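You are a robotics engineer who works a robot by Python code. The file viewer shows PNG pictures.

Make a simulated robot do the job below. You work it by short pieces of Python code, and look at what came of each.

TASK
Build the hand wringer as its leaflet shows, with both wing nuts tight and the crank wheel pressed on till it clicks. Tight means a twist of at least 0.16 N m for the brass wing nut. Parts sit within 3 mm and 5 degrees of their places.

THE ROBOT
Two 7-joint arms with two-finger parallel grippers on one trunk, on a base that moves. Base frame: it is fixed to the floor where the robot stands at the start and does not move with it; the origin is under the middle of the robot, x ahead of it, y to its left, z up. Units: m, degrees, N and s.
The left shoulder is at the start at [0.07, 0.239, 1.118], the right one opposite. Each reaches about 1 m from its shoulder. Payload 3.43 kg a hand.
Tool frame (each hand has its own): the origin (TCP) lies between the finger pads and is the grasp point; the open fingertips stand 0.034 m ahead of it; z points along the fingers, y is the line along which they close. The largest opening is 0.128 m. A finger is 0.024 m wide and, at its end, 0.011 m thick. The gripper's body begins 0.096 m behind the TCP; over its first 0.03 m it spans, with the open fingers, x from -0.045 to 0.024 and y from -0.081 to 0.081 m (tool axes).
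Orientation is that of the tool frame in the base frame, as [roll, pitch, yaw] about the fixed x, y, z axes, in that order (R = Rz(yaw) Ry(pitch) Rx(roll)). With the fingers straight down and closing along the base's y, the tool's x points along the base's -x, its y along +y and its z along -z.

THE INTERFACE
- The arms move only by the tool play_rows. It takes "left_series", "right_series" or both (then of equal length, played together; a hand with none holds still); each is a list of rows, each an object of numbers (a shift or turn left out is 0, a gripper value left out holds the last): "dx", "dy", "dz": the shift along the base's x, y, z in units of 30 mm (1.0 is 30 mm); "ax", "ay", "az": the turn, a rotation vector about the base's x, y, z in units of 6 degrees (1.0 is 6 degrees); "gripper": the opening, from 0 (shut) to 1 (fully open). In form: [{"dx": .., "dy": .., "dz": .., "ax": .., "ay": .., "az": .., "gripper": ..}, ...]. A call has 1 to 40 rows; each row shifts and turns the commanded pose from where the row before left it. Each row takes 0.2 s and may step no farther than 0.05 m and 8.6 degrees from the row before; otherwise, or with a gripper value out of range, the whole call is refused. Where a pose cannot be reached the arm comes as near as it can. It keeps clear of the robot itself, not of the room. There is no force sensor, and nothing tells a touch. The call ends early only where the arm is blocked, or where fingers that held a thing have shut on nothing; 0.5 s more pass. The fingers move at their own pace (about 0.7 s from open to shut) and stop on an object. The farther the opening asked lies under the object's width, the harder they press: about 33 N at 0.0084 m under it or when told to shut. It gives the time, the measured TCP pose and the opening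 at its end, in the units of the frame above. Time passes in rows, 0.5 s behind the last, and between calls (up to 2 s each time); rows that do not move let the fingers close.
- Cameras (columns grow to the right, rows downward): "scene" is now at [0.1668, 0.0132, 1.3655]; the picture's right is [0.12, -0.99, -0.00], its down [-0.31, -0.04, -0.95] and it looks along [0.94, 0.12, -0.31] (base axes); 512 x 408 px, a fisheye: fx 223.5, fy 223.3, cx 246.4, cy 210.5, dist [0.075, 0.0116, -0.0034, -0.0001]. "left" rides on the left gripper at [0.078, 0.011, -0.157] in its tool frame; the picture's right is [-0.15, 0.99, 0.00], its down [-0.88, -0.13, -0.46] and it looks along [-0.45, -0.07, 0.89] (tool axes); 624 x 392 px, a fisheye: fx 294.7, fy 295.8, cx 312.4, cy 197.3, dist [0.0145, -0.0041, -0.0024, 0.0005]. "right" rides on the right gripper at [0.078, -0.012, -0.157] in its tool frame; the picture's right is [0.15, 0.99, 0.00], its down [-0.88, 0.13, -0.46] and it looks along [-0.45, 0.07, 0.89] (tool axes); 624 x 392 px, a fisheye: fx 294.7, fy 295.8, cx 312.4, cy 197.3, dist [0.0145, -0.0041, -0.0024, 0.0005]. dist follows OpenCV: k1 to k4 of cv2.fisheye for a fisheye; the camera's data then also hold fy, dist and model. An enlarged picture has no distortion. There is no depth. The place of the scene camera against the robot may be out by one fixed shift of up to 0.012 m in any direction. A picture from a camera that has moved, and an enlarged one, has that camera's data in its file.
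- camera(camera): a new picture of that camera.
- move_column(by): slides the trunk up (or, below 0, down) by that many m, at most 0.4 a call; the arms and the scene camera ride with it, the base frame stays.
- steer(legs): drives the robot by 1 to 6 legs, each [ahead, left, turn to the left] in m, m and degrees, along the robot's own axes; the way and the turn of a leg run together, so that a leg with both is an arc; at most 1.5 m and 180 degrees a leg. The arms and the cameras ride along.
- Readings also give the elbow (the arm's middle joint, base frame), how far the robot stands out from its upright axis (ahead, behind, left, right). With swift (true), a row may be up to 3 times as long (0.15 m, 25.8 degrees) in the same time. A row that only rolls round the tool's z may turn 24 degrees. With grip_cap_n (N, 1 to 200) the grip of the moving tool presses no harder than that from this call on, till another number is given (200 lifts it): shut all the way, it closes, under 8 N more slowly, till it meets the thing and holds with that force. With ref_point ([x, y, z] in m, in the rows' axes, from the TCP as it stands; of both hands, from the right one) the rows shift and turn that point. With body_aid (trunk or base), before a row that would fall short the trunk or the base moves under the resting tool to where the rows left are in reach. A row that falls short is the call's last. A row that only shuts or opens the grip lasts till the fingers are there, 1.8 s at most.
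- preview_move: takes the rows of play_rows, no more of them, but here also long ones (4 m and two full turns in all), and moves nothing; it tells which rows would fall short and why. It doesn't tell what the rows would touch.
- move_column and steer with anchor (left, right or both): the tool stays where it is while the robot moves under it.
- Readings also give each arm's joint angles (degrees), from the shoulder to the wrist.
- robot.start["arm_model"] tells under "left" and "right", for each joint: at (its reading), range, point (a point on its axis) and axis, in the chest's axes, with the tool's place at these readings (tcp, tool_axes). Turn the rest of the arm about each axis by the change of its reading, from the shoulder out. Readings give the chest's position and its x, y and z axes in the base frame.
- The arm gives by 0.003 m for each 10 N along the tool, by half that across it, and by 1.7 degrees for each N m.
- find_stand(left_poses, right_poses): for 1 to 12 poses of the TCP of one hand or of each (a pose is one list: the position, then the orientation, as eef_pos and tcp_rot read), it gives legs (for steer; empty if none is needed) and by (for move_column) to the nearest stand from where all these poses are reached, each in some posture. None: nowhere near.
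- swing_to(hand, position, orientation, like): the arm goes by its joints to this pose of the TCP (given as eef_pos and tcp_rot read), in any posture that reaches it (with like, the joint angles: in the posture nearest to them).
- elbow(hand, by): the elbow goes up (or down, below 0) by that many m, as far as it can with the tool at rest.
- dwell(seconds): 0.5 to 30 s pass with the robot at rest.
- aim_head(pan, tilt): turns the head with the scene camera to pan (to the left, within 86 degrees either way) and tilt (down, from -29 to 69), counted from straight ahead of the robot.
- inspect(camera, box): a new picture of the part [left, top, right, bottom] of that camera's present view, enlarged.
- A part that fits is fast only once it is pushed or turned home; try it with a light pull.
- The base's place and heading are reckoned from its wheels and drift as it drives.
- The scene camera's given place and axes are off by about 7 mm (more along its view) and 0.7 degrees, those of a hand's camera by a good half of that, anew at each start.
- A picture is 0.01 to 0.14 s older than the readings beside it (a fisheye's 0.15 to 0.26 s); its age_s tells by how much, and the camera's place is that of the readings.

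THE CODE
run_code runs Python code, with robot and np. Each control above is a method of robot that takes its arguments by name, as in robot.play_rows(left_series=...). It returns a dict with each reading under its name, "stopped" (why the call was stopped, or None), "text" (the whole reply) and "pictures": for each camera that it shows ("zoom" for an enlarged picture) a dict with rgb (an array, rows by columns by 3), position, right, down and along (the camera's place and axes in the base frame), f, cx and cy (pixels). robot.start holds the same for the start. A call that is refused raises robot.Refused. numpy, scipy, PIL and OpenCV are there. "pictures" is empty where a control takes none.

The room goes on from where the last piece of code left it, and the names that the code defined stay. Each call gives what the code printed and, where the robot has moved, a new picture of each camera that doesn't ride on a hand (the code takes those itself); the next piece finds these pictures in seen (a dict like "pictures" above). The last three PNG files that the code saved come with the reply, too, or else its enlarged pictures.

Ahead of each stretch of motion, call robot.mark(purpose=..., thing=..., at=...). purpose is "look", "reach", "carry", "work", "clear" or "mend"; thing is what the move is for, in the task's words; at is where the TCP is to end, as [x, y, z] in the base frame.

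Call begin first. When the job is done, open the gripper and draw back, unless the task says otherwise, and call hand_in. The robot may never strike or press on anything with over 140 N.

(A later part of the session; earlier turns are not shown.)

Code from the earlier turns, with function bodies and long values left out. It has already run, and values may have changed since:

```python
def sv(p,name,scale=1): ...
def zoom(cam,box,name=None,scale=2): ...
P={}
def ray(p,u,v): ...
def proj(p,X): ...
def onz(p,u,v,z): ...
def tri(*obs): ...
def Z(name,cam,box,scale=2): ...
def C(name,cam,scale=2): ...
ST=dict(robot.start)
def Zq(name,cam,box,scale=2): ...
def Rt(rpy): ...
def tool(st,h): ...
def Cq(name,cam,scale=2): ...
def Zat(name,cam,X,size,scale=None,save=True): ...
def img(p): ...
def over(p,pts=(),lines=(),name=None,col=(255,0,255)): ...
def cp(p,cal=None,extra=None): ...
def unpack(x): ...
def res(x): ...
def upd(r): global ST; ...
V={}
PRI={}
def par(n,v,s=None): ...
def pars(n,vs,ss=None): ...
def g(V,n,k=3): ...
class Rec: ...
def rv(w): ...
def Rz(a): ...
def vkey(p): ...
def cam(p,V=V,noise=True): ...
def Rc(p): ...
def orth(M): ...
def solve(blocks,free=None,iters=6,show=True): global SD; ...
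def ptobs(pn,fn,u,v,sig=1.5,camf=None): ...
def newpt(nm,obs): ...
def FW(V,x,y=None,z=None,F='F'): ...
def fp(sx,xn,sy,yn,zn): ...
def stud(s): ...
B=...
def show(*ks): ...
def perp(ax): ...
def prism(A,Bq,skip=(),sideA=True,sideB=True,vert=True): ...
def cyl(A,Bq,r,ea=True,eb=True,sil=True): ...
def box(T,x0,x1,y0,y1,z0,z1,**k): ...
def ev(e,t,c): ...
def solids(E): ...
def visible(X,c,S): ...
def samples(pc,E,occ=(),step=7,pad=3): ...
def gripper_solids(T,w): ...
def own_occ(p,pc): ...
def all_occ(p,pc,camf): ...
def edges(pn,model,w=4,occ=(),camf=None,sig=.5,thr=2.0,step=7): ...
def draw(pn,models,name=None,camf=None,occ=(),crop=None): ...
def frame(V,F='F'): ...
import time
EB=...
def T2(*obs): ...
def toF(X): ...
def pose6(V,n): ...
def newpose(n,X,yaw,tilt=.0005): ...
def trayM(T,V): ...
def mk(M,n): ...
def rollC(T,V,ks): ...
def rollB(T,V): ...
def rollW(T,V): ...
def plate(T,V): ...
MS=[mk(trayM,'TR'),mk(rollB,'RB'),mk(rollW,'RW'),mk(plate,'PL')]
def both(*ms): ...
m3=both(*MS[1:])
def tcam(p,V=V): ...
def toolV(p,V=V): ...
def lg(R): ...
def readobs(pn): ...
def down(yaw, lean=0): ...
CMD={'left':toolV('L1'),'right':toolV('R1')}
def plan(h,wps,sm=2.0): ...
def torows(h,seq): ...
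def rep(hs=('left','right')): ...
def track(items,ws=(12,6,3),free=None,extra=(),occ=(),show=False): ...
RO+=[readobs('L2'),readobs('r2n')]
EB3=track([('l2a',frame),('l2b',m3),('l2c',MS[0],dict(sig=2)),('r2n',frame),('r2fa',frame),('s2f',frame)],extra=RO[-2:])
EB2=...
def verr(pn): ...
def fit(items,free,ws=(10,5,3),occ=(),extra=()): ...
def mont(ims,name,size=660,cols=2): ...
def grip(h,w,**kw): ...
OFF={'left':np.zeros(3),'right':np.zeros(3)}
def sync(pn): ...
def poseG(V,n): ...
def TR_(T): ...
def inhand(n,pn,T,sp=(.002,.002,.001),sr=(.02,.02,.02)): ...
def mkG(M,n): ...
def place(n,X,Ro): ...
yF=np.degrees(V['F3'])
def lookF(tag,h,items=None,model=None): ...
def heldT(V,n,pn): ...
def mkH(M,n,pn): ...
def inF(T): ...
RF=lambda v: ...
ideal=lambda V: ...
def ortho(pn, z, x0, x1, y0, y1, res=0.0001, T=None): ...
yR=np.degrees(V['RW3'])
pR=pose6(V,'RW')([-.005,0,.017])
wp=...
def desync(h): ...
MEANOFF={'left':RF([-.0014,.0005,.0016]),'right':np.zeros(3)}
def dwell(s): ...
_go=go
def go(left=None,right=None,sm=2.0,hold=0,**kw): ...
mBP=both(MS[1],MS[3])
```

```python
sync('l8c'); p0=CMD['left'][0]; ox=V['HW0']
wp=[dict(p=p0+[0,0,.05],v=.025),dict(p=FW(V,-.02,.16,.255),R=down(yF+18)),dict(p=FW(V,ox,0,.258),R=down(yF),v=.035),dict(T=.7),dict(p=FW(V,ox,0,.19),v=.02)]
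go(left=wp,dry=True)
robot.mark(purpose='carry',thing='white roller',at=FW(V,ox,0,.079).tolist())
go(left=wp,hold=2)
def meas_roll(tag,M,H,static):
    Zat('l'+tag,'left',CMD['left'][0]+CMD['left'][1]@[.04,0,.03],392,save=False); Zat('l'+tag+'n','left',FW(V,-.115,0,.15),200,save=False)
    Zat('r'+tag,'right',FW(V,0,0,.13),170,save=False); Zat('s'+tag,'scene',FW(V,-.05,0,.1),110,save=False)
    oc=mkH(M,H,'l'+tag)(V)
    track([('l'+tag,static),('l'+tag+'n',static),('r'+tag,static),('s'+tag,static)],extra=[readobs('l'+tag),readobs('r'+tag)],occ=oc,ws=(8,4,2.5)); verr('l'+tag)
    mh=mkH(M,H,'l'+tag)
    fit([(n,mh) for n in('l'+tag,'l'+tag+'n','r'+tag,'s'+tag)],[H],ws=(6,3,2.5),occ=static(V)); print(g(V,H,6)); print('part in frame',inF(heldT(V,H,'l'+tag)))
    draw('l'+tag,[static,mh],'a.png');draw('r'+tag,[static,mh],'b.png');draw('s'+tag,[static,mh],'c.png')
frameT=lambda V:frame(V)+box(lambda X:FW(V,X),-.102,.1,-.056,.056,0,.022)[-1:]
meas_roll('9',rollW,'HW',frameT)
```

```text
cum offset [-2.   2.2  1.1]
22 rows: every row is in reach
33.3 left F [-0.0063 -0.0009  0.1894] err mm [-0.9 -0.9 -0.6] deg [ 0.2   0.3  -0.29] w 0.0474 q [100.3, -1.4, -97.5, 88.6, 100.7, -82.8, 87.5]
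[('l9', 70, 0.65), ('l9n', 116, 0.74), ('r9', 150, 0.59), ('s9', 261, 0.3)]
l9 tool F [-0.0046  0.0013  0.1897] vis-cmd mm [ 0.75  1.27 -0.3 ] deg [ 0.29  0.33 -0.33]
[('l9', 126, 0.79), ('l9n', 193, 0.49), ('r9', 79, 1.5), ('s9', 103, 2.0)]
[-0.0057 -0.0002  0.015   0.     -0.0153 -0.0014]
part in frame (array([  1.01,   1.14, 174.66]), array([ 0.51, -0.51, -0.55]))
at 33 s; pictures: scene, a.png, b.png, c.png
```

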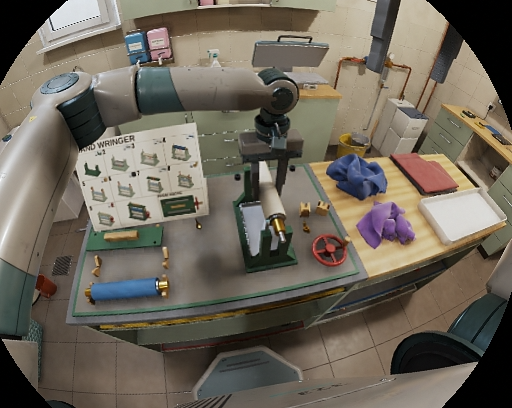

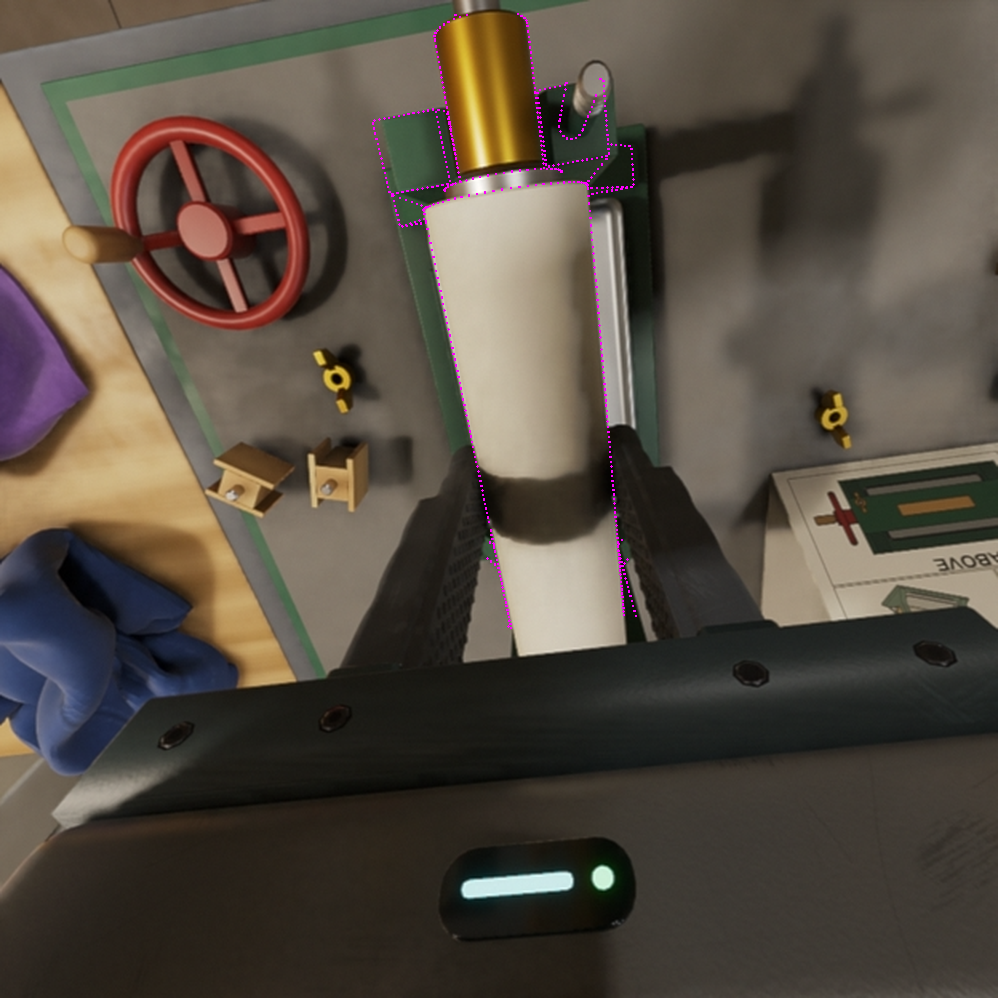

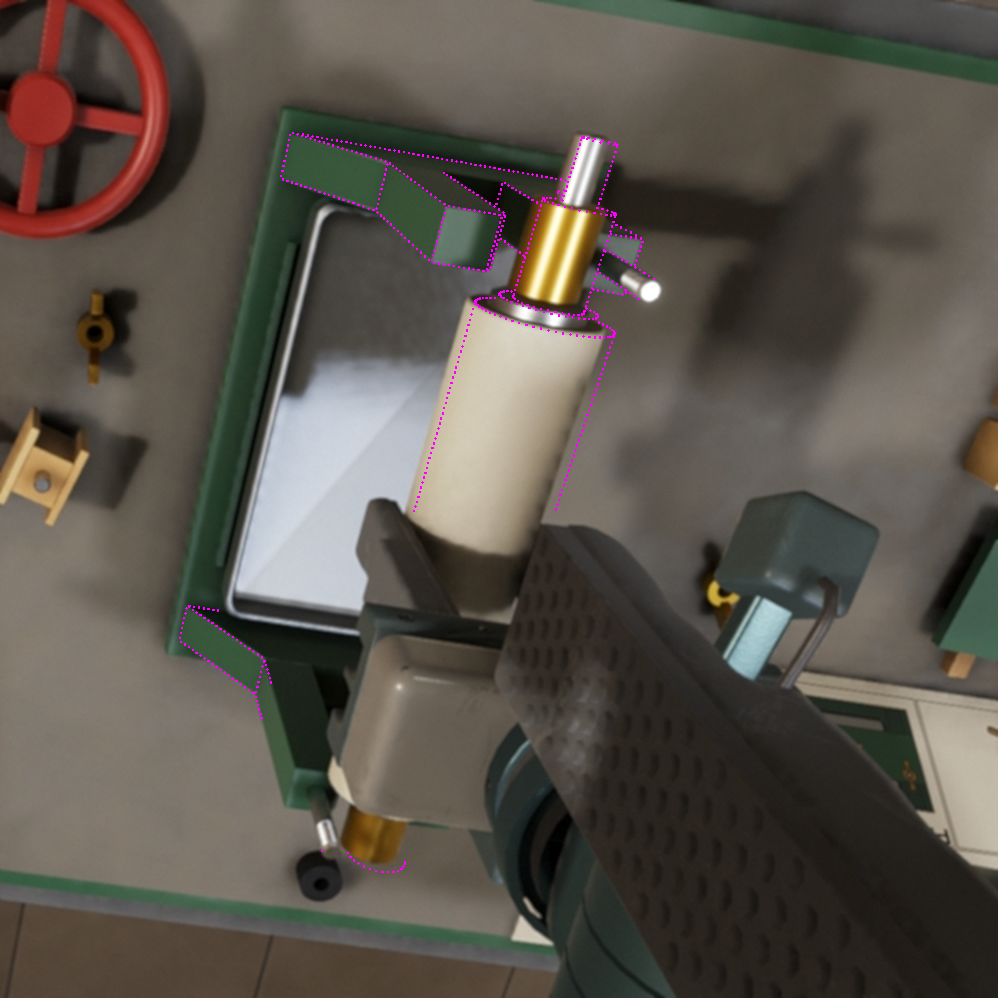

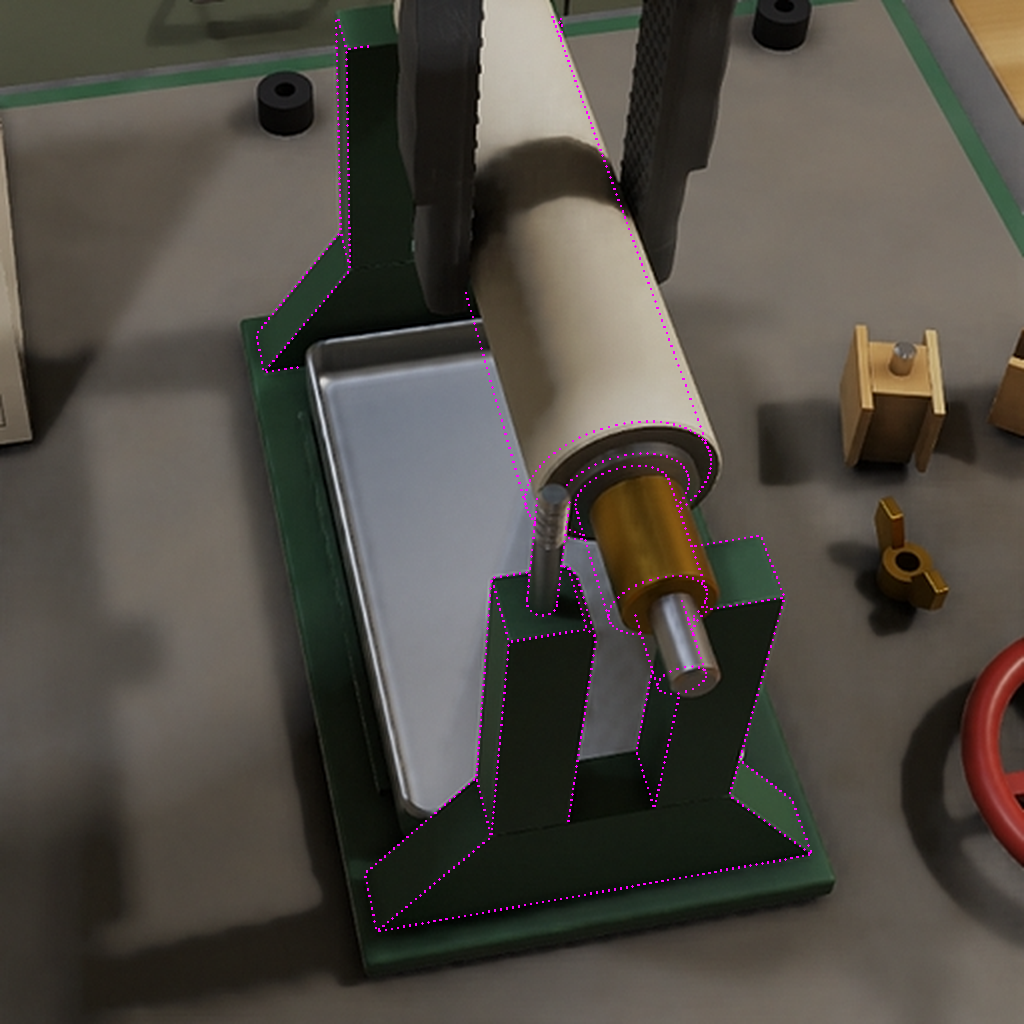

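```python
c=(g(V,'p_pin_')+g(V,'p_pin2_')+g(V,'p_nutR_'))/3-[0,0,.01]
Zat('s9b','scene',c,56);Zat('l9b','left',c,80);Zat('r9b','right',c,60)
for n in('s9b','l9b','r9b'): print(n,P[n]['f'])
```

```text
s9b 1910.0
l9b 1802.2
r9b 2327.8
at 33 s; pictures: s9b.png, l9b.png, r9b.png
```

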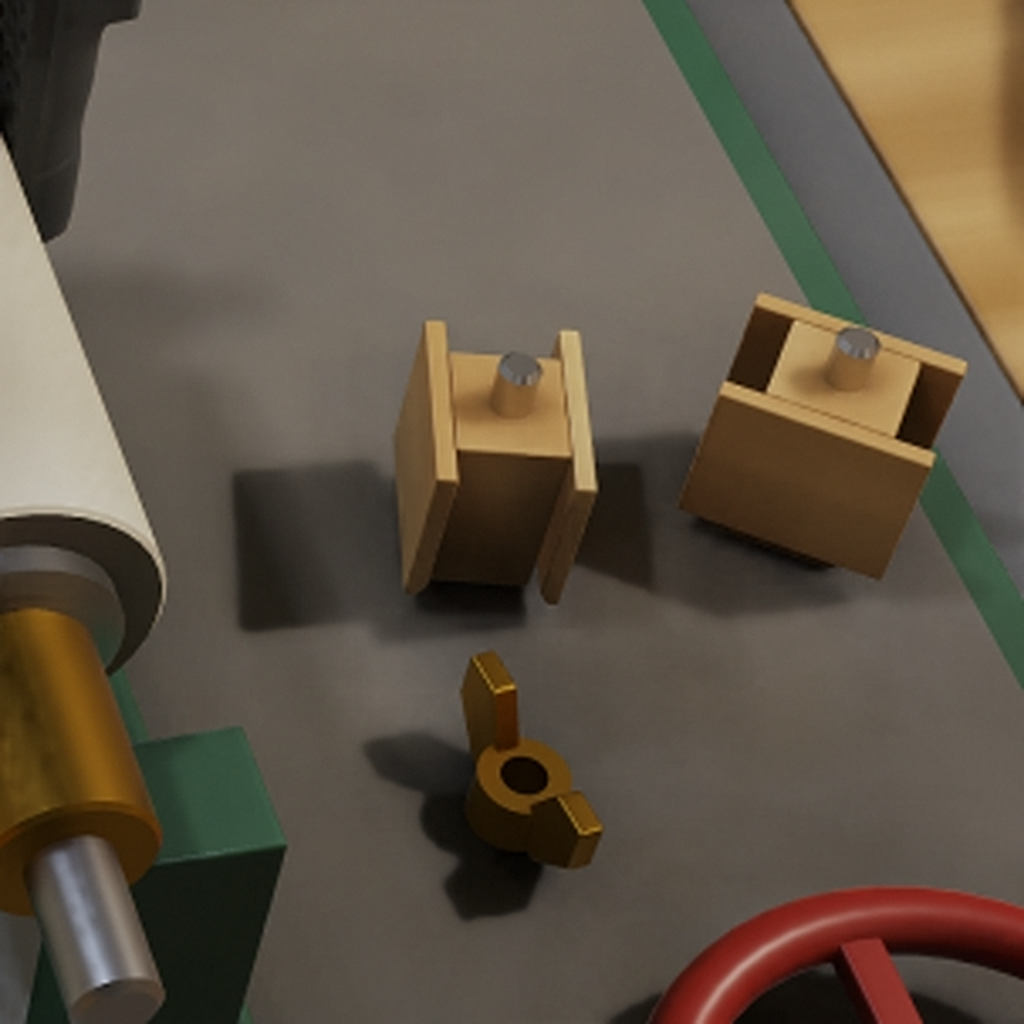

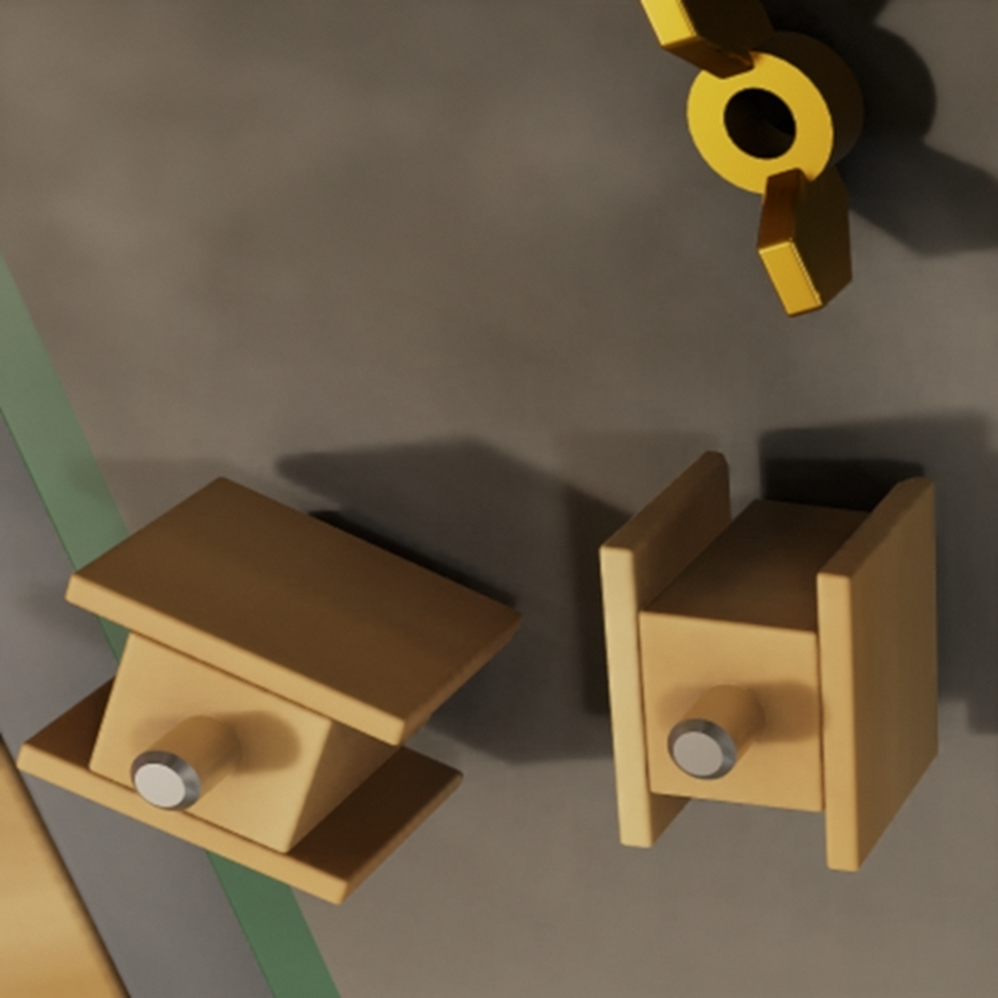

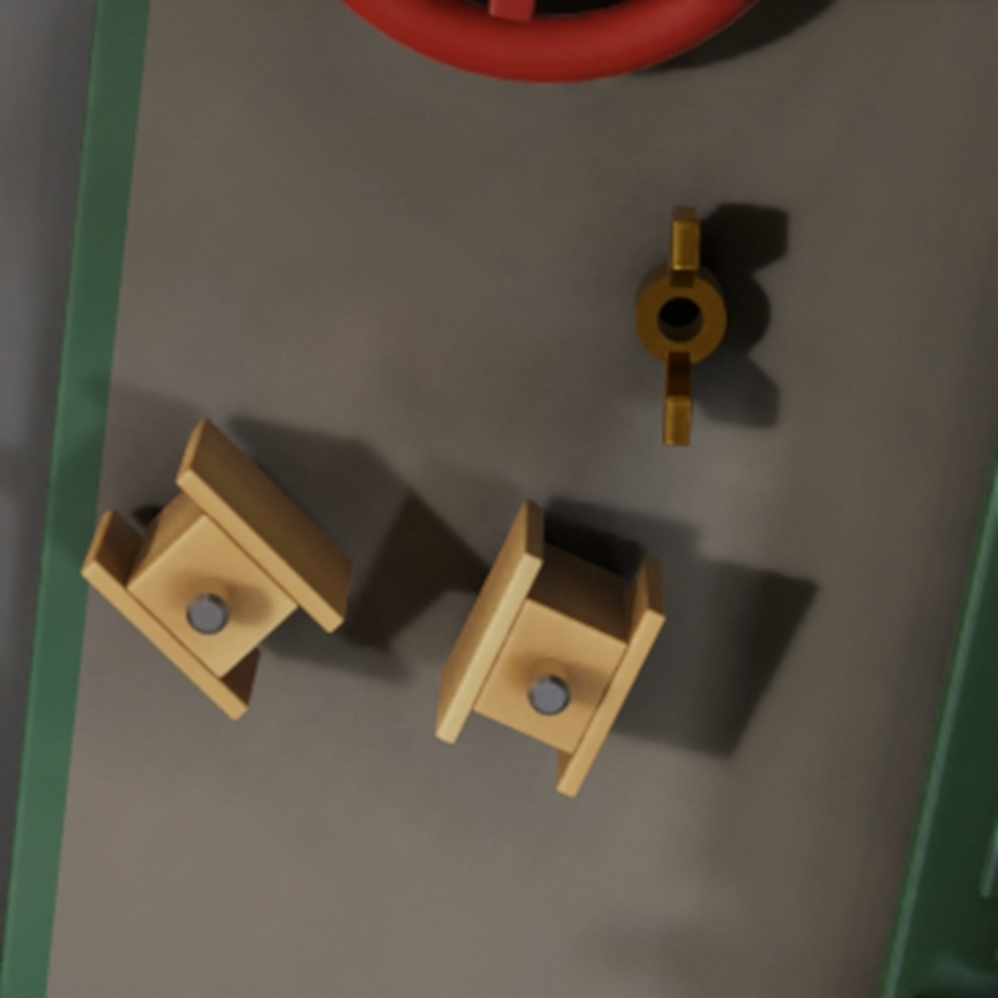

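```python
_frame=frame
def frame(V,F='F'):
    E=_frame(V,F)
    for s in(-1,1): E.append(('circ',FW(V,s*(V['xi']+V['xo'])/2,-s*V['ys'],V['hst'],F),np.array([0,0,1.]),V['rst']))
    return E
par('rst',.003,.0005)
for n,v in dict(kl=.02,ki=.0115,ko=.0155,kc=.012,kh=.04,kf=.035,kp=.004,kph=.01).items(): par(n,v,.003)
def block(T,V):
    E=box(T,-V['kc'],V['kc'],-V['ki'],V['ki'],-V['kh'],0,sideA=False)
    for s in(-1,1): E+=box(T,-V['kl'],V['kl'],s*V['ki'],s*V['ko'],-V['kf'],0)
    return E+cyl(T([0,0,0]),T([0,0,V['kph']-.001]),V['kp'],False,True)
for n,v in dict(nr=.009,nh=.0043,nH=.011,nt=.0025,n1x=.007,n2x=.013,n2z=.012,n3x=.022,n3z=.014,n4x=.022,n4z=.003,n5z=-.009).items(): par(n,v,.002)
def nut(T,V):
    E=cyl(T([0,0,-V['nH']]),T([0,0,0]),V['nr'])+[('circ',T([0,0,0]),T([0,0,1])-T([0,0,0]),V['nh'])]
    pr=[(V['n1x'],0),(V['n2x'],V['n2z']),(V['n3x'],V['n3z']),(V['n4x'],V['n4z']),(.008,V['n5z'])]
    for s in(-1,1): E+=prism(T([[s*x,-V['nt'],z] for x,z in pr]),T([[s*x,V['nt'],z] for x,z in pr]),skip=(4,))
    return E
for n,v in dict(wR=.053,wr=.0065,wz=-.008,wh=.015,wh2=.013,wH=.03).items(): par(n,v,.004)
def wheel(T,V):
    ax=T([0,0,1])-T([0,0,0])
    return [('tor',T([0,0,V['wz']]),ax,V['wR'],V['wr'],s) for s in(-1,1)]+[('circ',T([0,0,0]),ax,V['wh2'])]+cyl(T([0,0,-V['wH']]),T([0,0,-.002]),V['wh'])+cyl(T([.05,0,-.002]),T([.05,0,.045]),.011,False,False,False)
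for n,v in dict(ur=.011,uh=.0045,uH=.016).items(): par(n,v,.003)
def buff(T,V): return cyl(T([0,0,-V['uH']]),T([0,0,0]),V['ur'])+[('circ',T([0,0,0]),T([0,0,1])-T([0,0,0]),V['uh'])]
def ang(d): return np.degrees(np.arctan2(d[1],d[0]))
cr_=cam('r9b')
newpose('K1',g(V,'p_pin2_')-[0,0,.01],ang(onz(cr_,574,797,.933)-onz(cr_,665,618,.933)))
newpose('K2',g(V,'p_pin_')-[0,0,.01],ang(onz(cr_,237,720,.933)-onz(cr_,82,573,.933)))
newpose('N1',g(V,'p_nutR_'),ang(onz(cr_,677,443,.917)-onz(cr_,686,220,.917)))
newpose('N2',g(V,'p_nutL_'),ang(onz(cam('r6'),873,753,.917)-onz(cam('r6'),878,657,.917)))
newpose('WH',g(V,'p_hub_'),ang(T2(('r1f',117,198),('l1f',266,455))[0]-g(V,'p_hub_'))); print('handle top',T2(('r1f',117,198),('l1f',266,455))[0]-g(V,'p_hub_'))
newpose('U1',g(V,'p_bufL_'),0);newpose('U2',g(V,'p_bufR_'),0)
def mp(n,f): return lambda V:pose6(V,n)(f(V))
def kc(n,sx,sy): return mp(n,lambda V:[sx*V['kl'],sy*V['ko'],0])
B9=[]
for pn,L in {'s9b':[(kc('K1',1,1),425,321),(kc('K1',1,-1),579,331),(kc('K1',-1,1),437,483),(kc('K1',-1,-1),597,492),(kc('K2',1,1),759,292),(kc('K2',1,-1),718,392),(kc('K2',-1,-1),930,467),(kc('K2',-1,1),968,362),(mp('N1',lambda V:[0,0,0]),524,775)],
 'l9b':[(kc('K1',1,1),858,870),(kc('K1',1,-1),621,846),(kc('K1',-1,1),850,575),(kc('K1',-1,-1),600,546),(kc('K2',1,1),340,904),(kc('K2',1,-1),408,721),(kc('K2',-1,-1),73,572),(kc('K2',-1,1),16,767),(mp('N1',lambda V:[0,0,0]),760,123)],
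 'r9b':[(kc('K1',1,1),574,797),(kc('K1',1,-1),435,736),(kc('K1',-1,1),665,618),(kc('K1',-1,-1),525,554),(kc('K2',1,1),237,720),(kc('K2',1,-1),345,621),(kc('K2',-1,-1),190,470),(kc('K2',-1,1),82,573),(mp('N1',lambda V:[0,0,0]),681,319)]}.items():
    B9+=[ptobs(pn,f,u,v) for f,u,v in L]
# K2's +y side is the far one only if its x points left: check and flip
print(V['K23'])
V['K23']=PRI['K23'][0]
if (pose6(V,'K2')([0,1,0])-g(V,'K2'))@RF([1,0,0])<0:
    def kc2(sx,sy): return kc('K2',sx,-sy)
    for i,f in enumerate(B9):
        j=i%9
        if 4<=j<8: B9[i]=ptobs(f.tag[0],kc2(*[(1,1),(1,-1),(-1,-1),(-1,1)][j-4]),*f.tag[1:])
B9+=[ptobs('l9',stud(-1),596,80),ptobs('l9','p_hub_',201,231),ptobs('l9','p_nutL_',834,418),ptobs('l9','p_matR_',67,101)]
RO+=[readobs('l9'),readobs('r9')]
oc=mkH(rollW,'HW','l9')(V)
E9=[edges(n,frameT,2.5,occ=oc) for n in('r9','s9')]
solve(B+EB+EB2+EB3[:2]+EB3[3:]+RO+B9+E9,iters=5); verr('l9')
print([(f.tag,f(V).round(1)) for f in B9 if np.abs(f(V)).max()>2])
small=both(mk(block,'K1'),mk(block,'K2'),mk(nut,'N1'),mk(nut,'N2'),mk(wheel,'WH'),mk(buff,'U1'),mk(buff,'U2'))
draw('l9',[frameT,small],'a.png',occ=oc);draw('s0f',[frameT,small],'b.png');draw('l9b',[small],'c.png')
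```

```text
handle top [ 0.0138 -0.0438  0.0337]
1.2254610277160716
n 8972 median|r| 0.4 max 8.3
l9 tool F [-0.005  -0.0014  0.1889] vis-cmd mm [ 0.35 -0.97 -0.91] deg [ 0.15  0.31 -0.28]
[]
at 33 s; pictures: a.png, b.png, c.png
```

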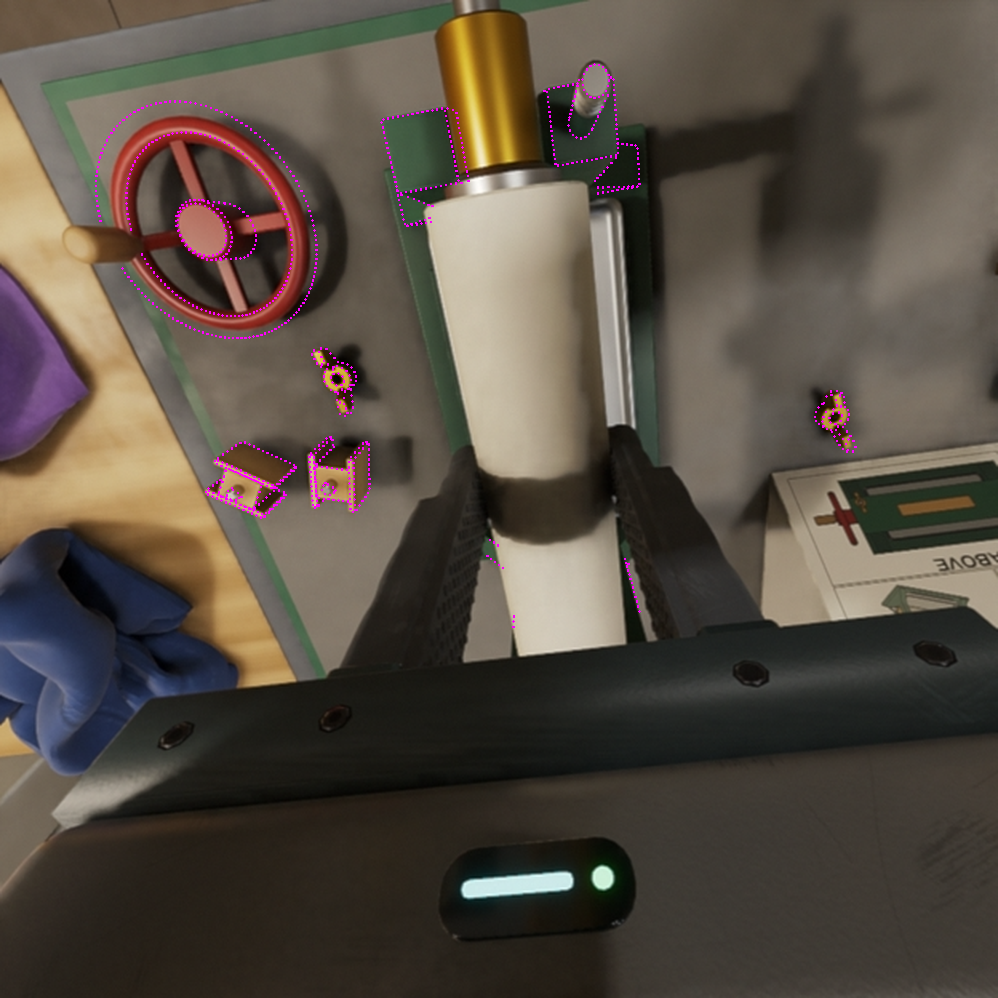

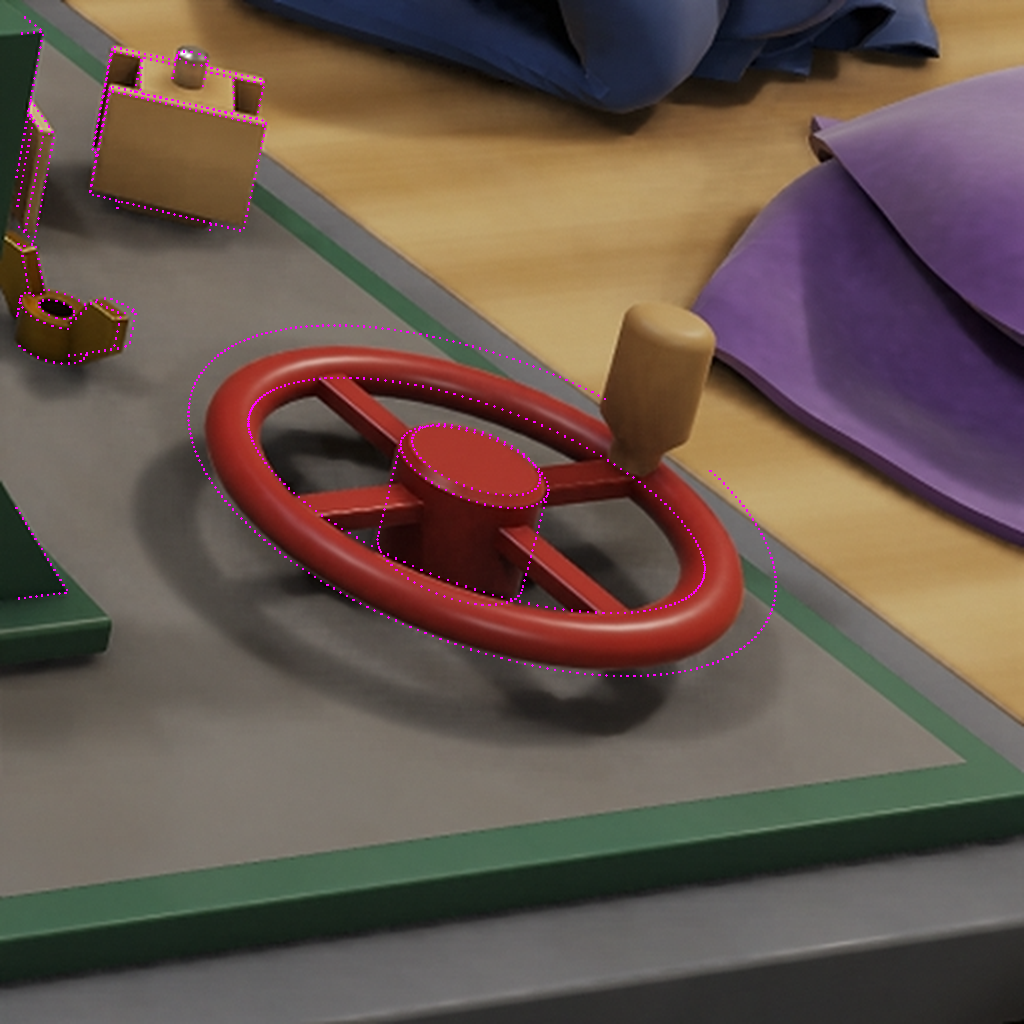

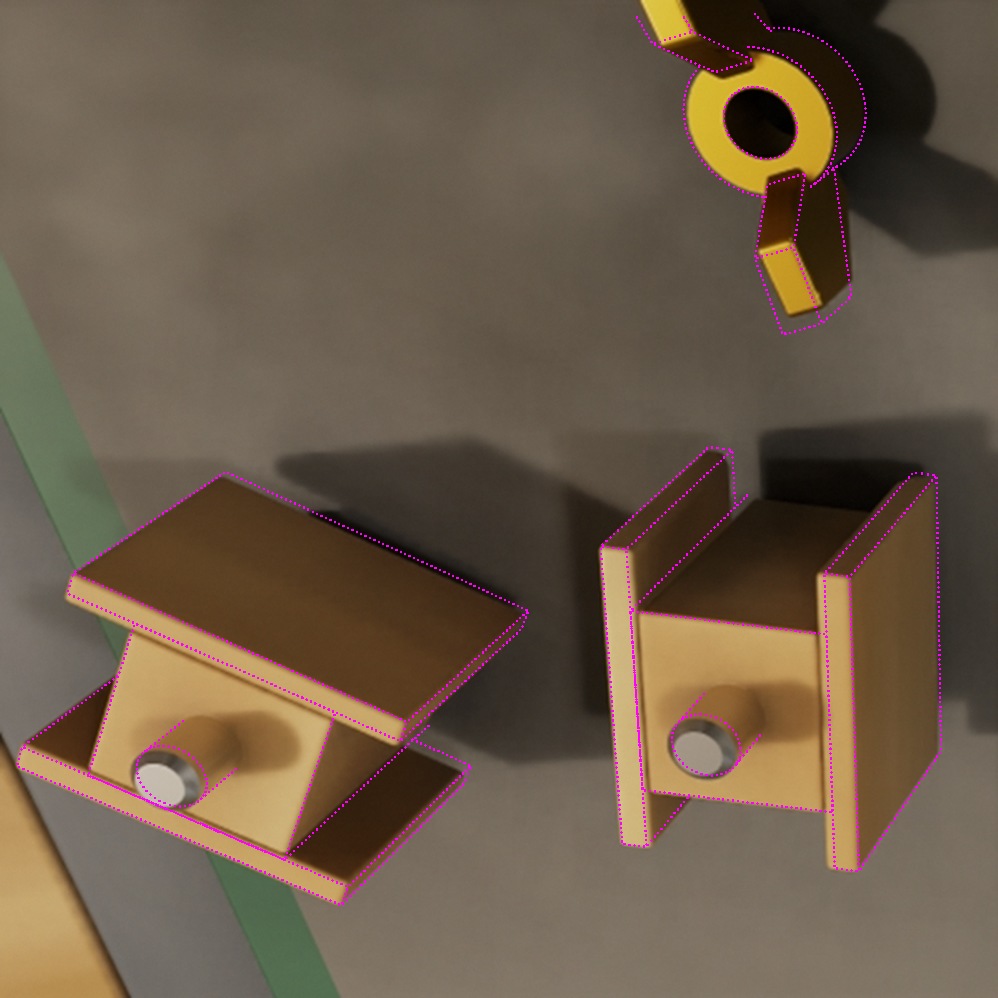

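```python
for k,v in dict(wR=.049,wr=.006,wz=-.0095,kf=.034,ki=.011,n3x=.02,n4x=.021,n2x=.012,n1x=.0065,nt=.0022,nr=.0087,wh2=.0127).items(): par(k,v,.002)
pars('MT',list(g(V,'p_matR_'))+[V['F3']])
def mat(V):
    R=Rz(V['MT3']); o=g(V,'MT'); T=lambda X:np.array(X)@R.T+o
    return [('seg',T([0,0,0]),T([0,.3,0])),('seg',T([0,0,0]),T([V['MD'],0,0])),('seg',T([V['MD'],0,0]),T([V['MD'],.35,0])),('seg',T([0,.55,0]),T([0,V['MW'],0])),('seg',T([0,V['MW'],0]),T([.17,V['MW'],0]))]
par('MD',np.linalg.norm(onz(cam('s1f'),752,143,V['MT2'])-g(V,'MT'))); par('MW',np.linalg.norm(onz(cam('l0c'),727,55,V['MT2'])-g(V,'MT')))
Zat('l9w','left',g(V,'WH'),130,save=False);Zat('s9w','scene',g(V,'WH'),80,save=False);Zat('r9w','right',g(V,'WH'),104,save=False)
Zat('s9u','scene',(g(V,'U1')+g(V,'U2'))/2,80,save=False);Zat('r9u','right',(g(V,'U1')+g(V,'U2'))/2,104,save=False);Zat('l9m','left',g(V,'N2'),80,save=False);Zat('s9m','scene',g(V,'N2'),60,save=False)
sm_=both(small,mat); t0=time.time()
for w in(5,3,2.5):
    ES=[edges(n,sm_,w,occ=frame(V)) for n in('s0f','s0e','s0d','l0a','l0b','l0c','s1f','l1f','r1f','l2a','s1r')]+[edges(n,sm_,w,occ=frame(V)+oc) for n in('l9w','s9w','r9w','s9b','l9b','r9b','s9u','r9u','l9m','s9m')]
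    E9=[edges(n,frameT,min(w,3),occ=oc) for n in('r9','s9','l9','l9n')]
    ALL=B+EB+EB2+EB3[:2]+EB3[3:]+RO+B9+E9+ES; solve(ALL,iters=2)
print(time.time()-t0)
show('cleft*');show('cright*');show('F*');show('xi','xo','wt','wp','hs','ws','hp','ys','hst','rs','rst');show('MT*')
show('K1*','K2*');show('kl','ki','ko','kc','kh','kf','kp','kph');show('N1*','N2*');show('nr','nh','nH','nt','n1x','n2x','n2z','n3x','n3z','n4x','n4z','n5z');show('WH*','wR','wr','wz','wh','wh2','wH');show('U1*','U2*','ur','uh','uH')
verr('l9'); mh=mkH(rollW,'HW','l9'); V['HW2']=.0169;V['HW4']=0
fit([(n,mh) for n in('l9','l9n','r9','s9')],['HW'],ws=(6,3,2.5),occ=frameT(V)); print(g(V,'HW',6)); print('part in frame',inF(heldT(V,'HW','l9')))
draw('l9n',[frameT,mh],'a.png');draw('s9',[frameT,mh],'b.png')
```

```text
n 15983 median|r| 0.46 max 11.0
n 15985 median|r| 0.39 max 8.1
n 15957 median|r| 0.38 max 8.1
30.795332193374634
cleft0=-0.0035(0.3) cleft1=-0.0007(0.3) cleft2=-0.0012(1.3) cleft3=-0.0008(0.8) cleft4=0.0061(0.9) cleft5=-0.0019(1.1)
cright0=0.0015(0.3) cright1=0.0009(0.3) cright2=0.0030(1.4) cright3=0.0037(0.9) cright4=0.0048(1.0) cright5=0.0023(1.1)
F0=0.8550(0.6) F1=-0.1360(0.3) F2=0.9049(1.3) F3=0.3037(1.0)
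xi=0.1052(0.1) xo=0.1249(0.1) wt=0.0697(0.1) wp=0.0358(0.0) hs=0.0494(0.1) ws=0.0130(0.0) hp=0.1525(0.2) ys=0.0250(0.0) rs=0.0038(0.0) hst=0.1980(0.3) rst=0.0030(0.0)
MT0=0.7439(0.6) MT1=-0.4263(0.4) MT2=0.8928(1.3) MT3=0.3042(1.0)
K10=0.9389(0.6) K11=-0.2706(0.4) K12=0.9330(1.3) K13=0.0197(1.3) K14=0.0000(0.4) K15=-0.0001(0.5) K20=0.9528(0.6) K21=-0.3333(0.4) K22=0.9330(1.3) K23=1.2175(1.3) K24=-0.0001(0.5) K25=0.0002(0.5)
kl=0.0198(0.0) ki=0.0109(0.0) ko=0.0145(0.0) kc=0.0121(0.0) kh=0.0400(3.0) kf=0.0340(0.1) kp=0.0040(0.0) kph=0.0110(0.1)
N10=0.8742(0.6) N11=-0.2756(0.4) N12=0.9047(1.3) N13=0.4331(2.4) N14=-0.0000(0.5) N15=-0.0001(0.5) N20=0.8475(0.6) N21=0.0691(0.4) N22=0.9043(1.3) N23=0.5973(2.4) N24=-0.0000(0.5) N25=0.0001(0.5)
nr=0.0085(0.0) nh=0.0042(0.0) nH=0.0118(0.1) nt=0.0022(0.0) n1x=0.0060(0.0) n2x=0.0123(0.1) n2z=0.0113(0.1) n3x=0.0204(0.1) n3z=0.0114(0.1) n4x=0.0211(0.1) n4z=-0.0002(0.2) n5z=-0.0129(0.3)
wR=0.0488(0.0) wr=0.0059(0.0) wz=-0.0109(0.1) wh=0.0150(0.0) wh2=0.0130(0.0) wH=0.0303(0.2) WH0=0.7960(0.6) WH1=-0.3418(0.4) WH2=0.9237(1.3) WH3=-1.2661(299.8) WH4=-0.0001(0.4) WH5=-0.0001(0.4)
ur=0.0119(0.1) uh=0.0042(0.1) uH=0.0158(0.2) U10=1.0903(0.7) U11=-0.0233(0.5) U12=0.9086(1.3) U13=-0.0000(300.0) U14=0.0000(0.5) U15=-0.0000(0.5) U20=1.1709(0.7) U21=-0.2364(0.5) U22=0.9087(1.3) U23=-0.0000(300.0) U24=0.0000(0.5) U25=-0.0000(0.5)
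l9 tool F [-0.0048 -0.0015  0.1888] vis-cmd mm [ 0.51 -1.04 -0.89] deg [ 0.18  0.35 -0.28]
[('l9', 120, 0.52), ('l9n', 184, 0.87), ('r9', 120, 0.88), ('s9', 140, 0.73)]
[-0.0055 -0.      0.0167  0.     -0.0031  0.0007]
part in frame (array([  0.6 ,  -1.49, 172.08]), array([ 0.4 ,  0.2 , -0.38]))
at 33 s; pictures: a.png, b.png
```

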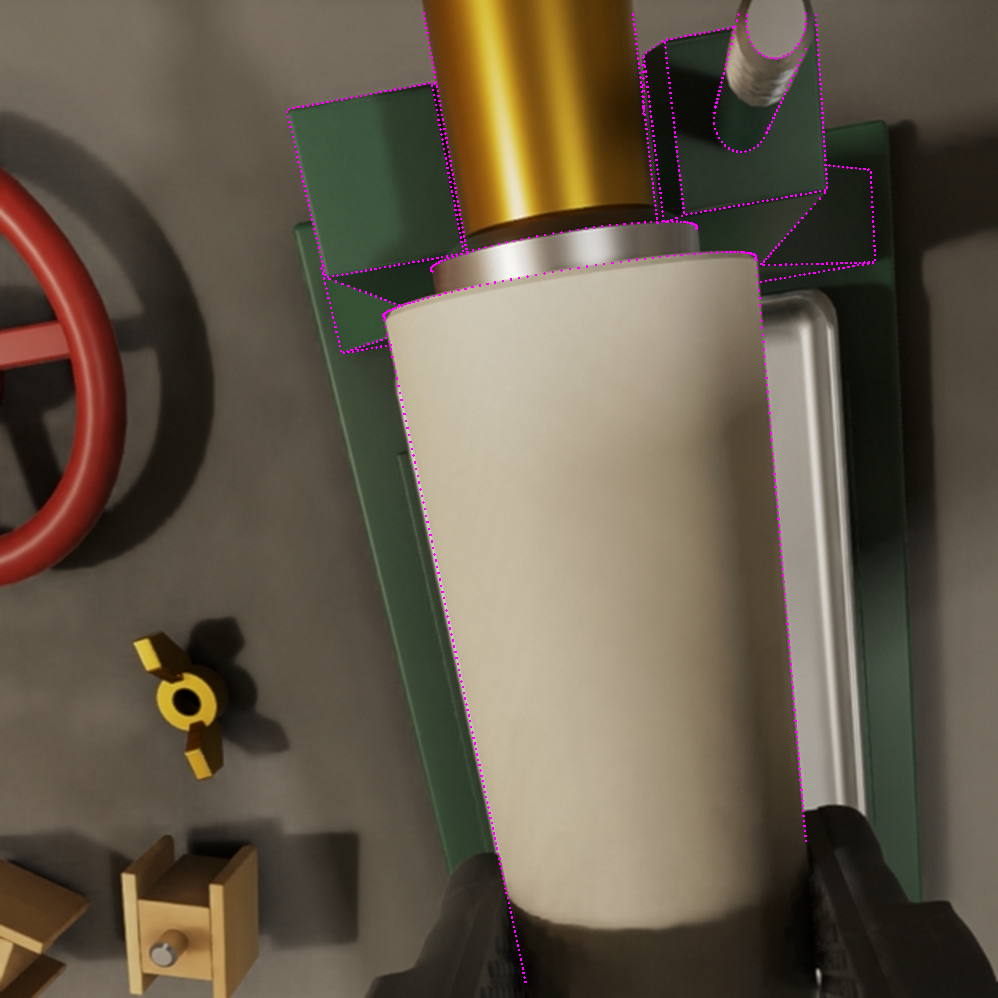

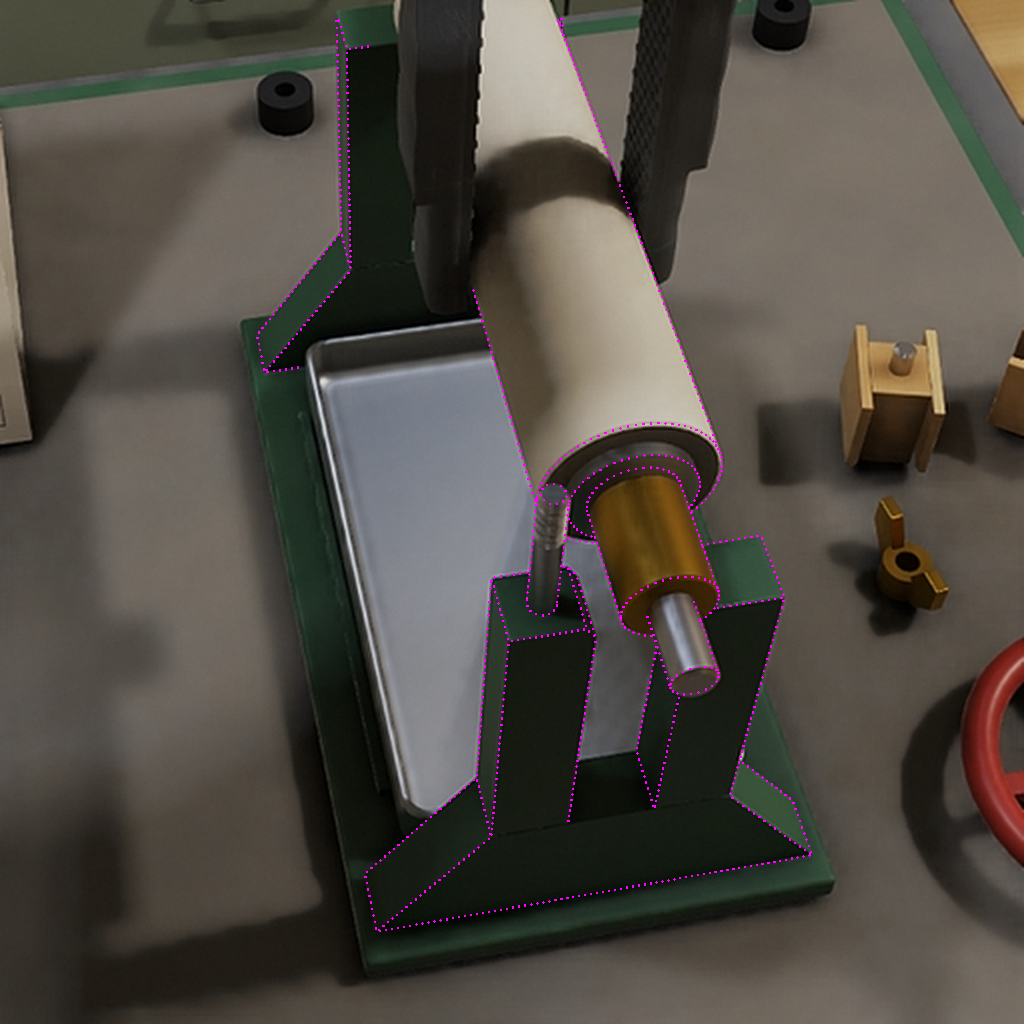

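```python
RFm=lambda:Rz(V['F3'])
def level(n,pn,X,yaw=0):
    # tool pose that puts held round part n (axis x) at X, level and along the frame, with the least turn
    t,R=CMD[P[pn]['cam']]; o,Rh=TR_(poseG(V,n)); a=R@Rh[:,0]; b=RFm()[:,0]; R2=rv(np.cross(a,b))@R
    return dict(p=np.array(X)-R2@o,R=R2)
print('stop plate top',toF(T2(('s1f',392,262),('r6',400,897),('s0d',455,609))[0]))
sync('l9')
wp=[dict(level('HW','l9',FW(V,-.0005,0,.166)),T=2),dict(level('HW','l9',FW(V,-.0005,0,.145)),v=.007),dict(level('HW','l9',FW(V,-.0005,0,.103)),v=.015)]
robot.mark(purpose='carry',thing='white roller',at=level('HW','l9',FW(V,0,0,.0615))['p'].tolist())
go(left=wp,sm=1.5,hold=1)
def meas_roll(tag,M,H,static,lm,z=.15):
    Zat('l'+tag,'left',CMD['left'][0]+CMD['left'][1]@[.04,0,.03],392,save=False); Zat('l'+tag+'n','left',FW(V,-.115,0,z),200,save=False)
    Zat('r'+tag,'right',FW(V,0,0,.13),170,save=False); Zat('s'+tag,'scene',FW(V,-.05,0,.1),110,save=False); Zat('l'+tag+'w','left',g(V,'N1'),200,save=False)
    oc=mkH(M,H,'l'+tag)(V); al=both(static,lm)
    track([('l'+tag,al),('l'+tag+'w',lm),('r'+tag,al),('s'+tag,al)],extra=[readobs('l'+tag),readobs('r'+tag)],occ=oc,ws=(8,4))
    track([('l'+tag,al),('l'+tag+'n',al),('l'+tag+'w',lm),('r'+tag,al),('s'+tag,al)],extra=[readobs('l'+tag),readobs('r'+tag)],occ=oc,ws=(4,2.5)); verr('l'+tag)
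    mh=mkH(M,H,'l'+tag)
    fit([(n,mh) for n in('l'+tag,'l'+tag+'n','r'+tag,'s'+tag)],[H],ws=(6,3,2.5),occ=static(V)); print(g(V,H,6)); print('part in frame',inF(heldT(V,H,'l'+tag)))
    draw('l'+tag,[al,mh],'a.png');draw('r'+tag,[al,mh],'b.png');draw('s'+tag,[al,mh],'c.png')
meas_roll('10',rollW,'HW',frameT,sm_,.1)
```

```text
stop plate top [0.1215 0.0005 0.0909]
cum offset [-1.5  1.2  0.2]
35.6 left F [-0.005  -0.0011  0.1228] err mm [ 1.  -1.1  3.1] deg [ 0.02 -0.05  0.21] w 0.0474 q [95.5, -2.0, -102.0, 88.7, 95.6, -78.1, 89.0]
[('l10', 566, 0.38), ('l10w', 687, 0.31), ('r10', 466, 0.4), ('s10', 410, 0.23)]
[('l10', 562, 0.51), ('l10n', 364, 0.7), ('l10w', 682, 0.4), ('r10', 458, 0.5), ('s10', 408, 0.31)]
l10 tool F [-0.0053 -0.0003  0.1232] vis-cmd mm [ 0.65 -0.26  3.51] deg [-0.02 -0.18  0.18]
[('l10', 115, 0.45), ('l10n', 187, 0.38), ('r10', 90, 0.86), ('s10', 95, 0.96)]
[-0.0056  0.      0.0166 -0.     -0.0046  0.0005]
part in frame (array([  0.29,  -0.21, 106.66]), array([ 0.38, -0.26,  0.16]))
at 36 s; pictures: scene, a.png, b.png, c.png
```

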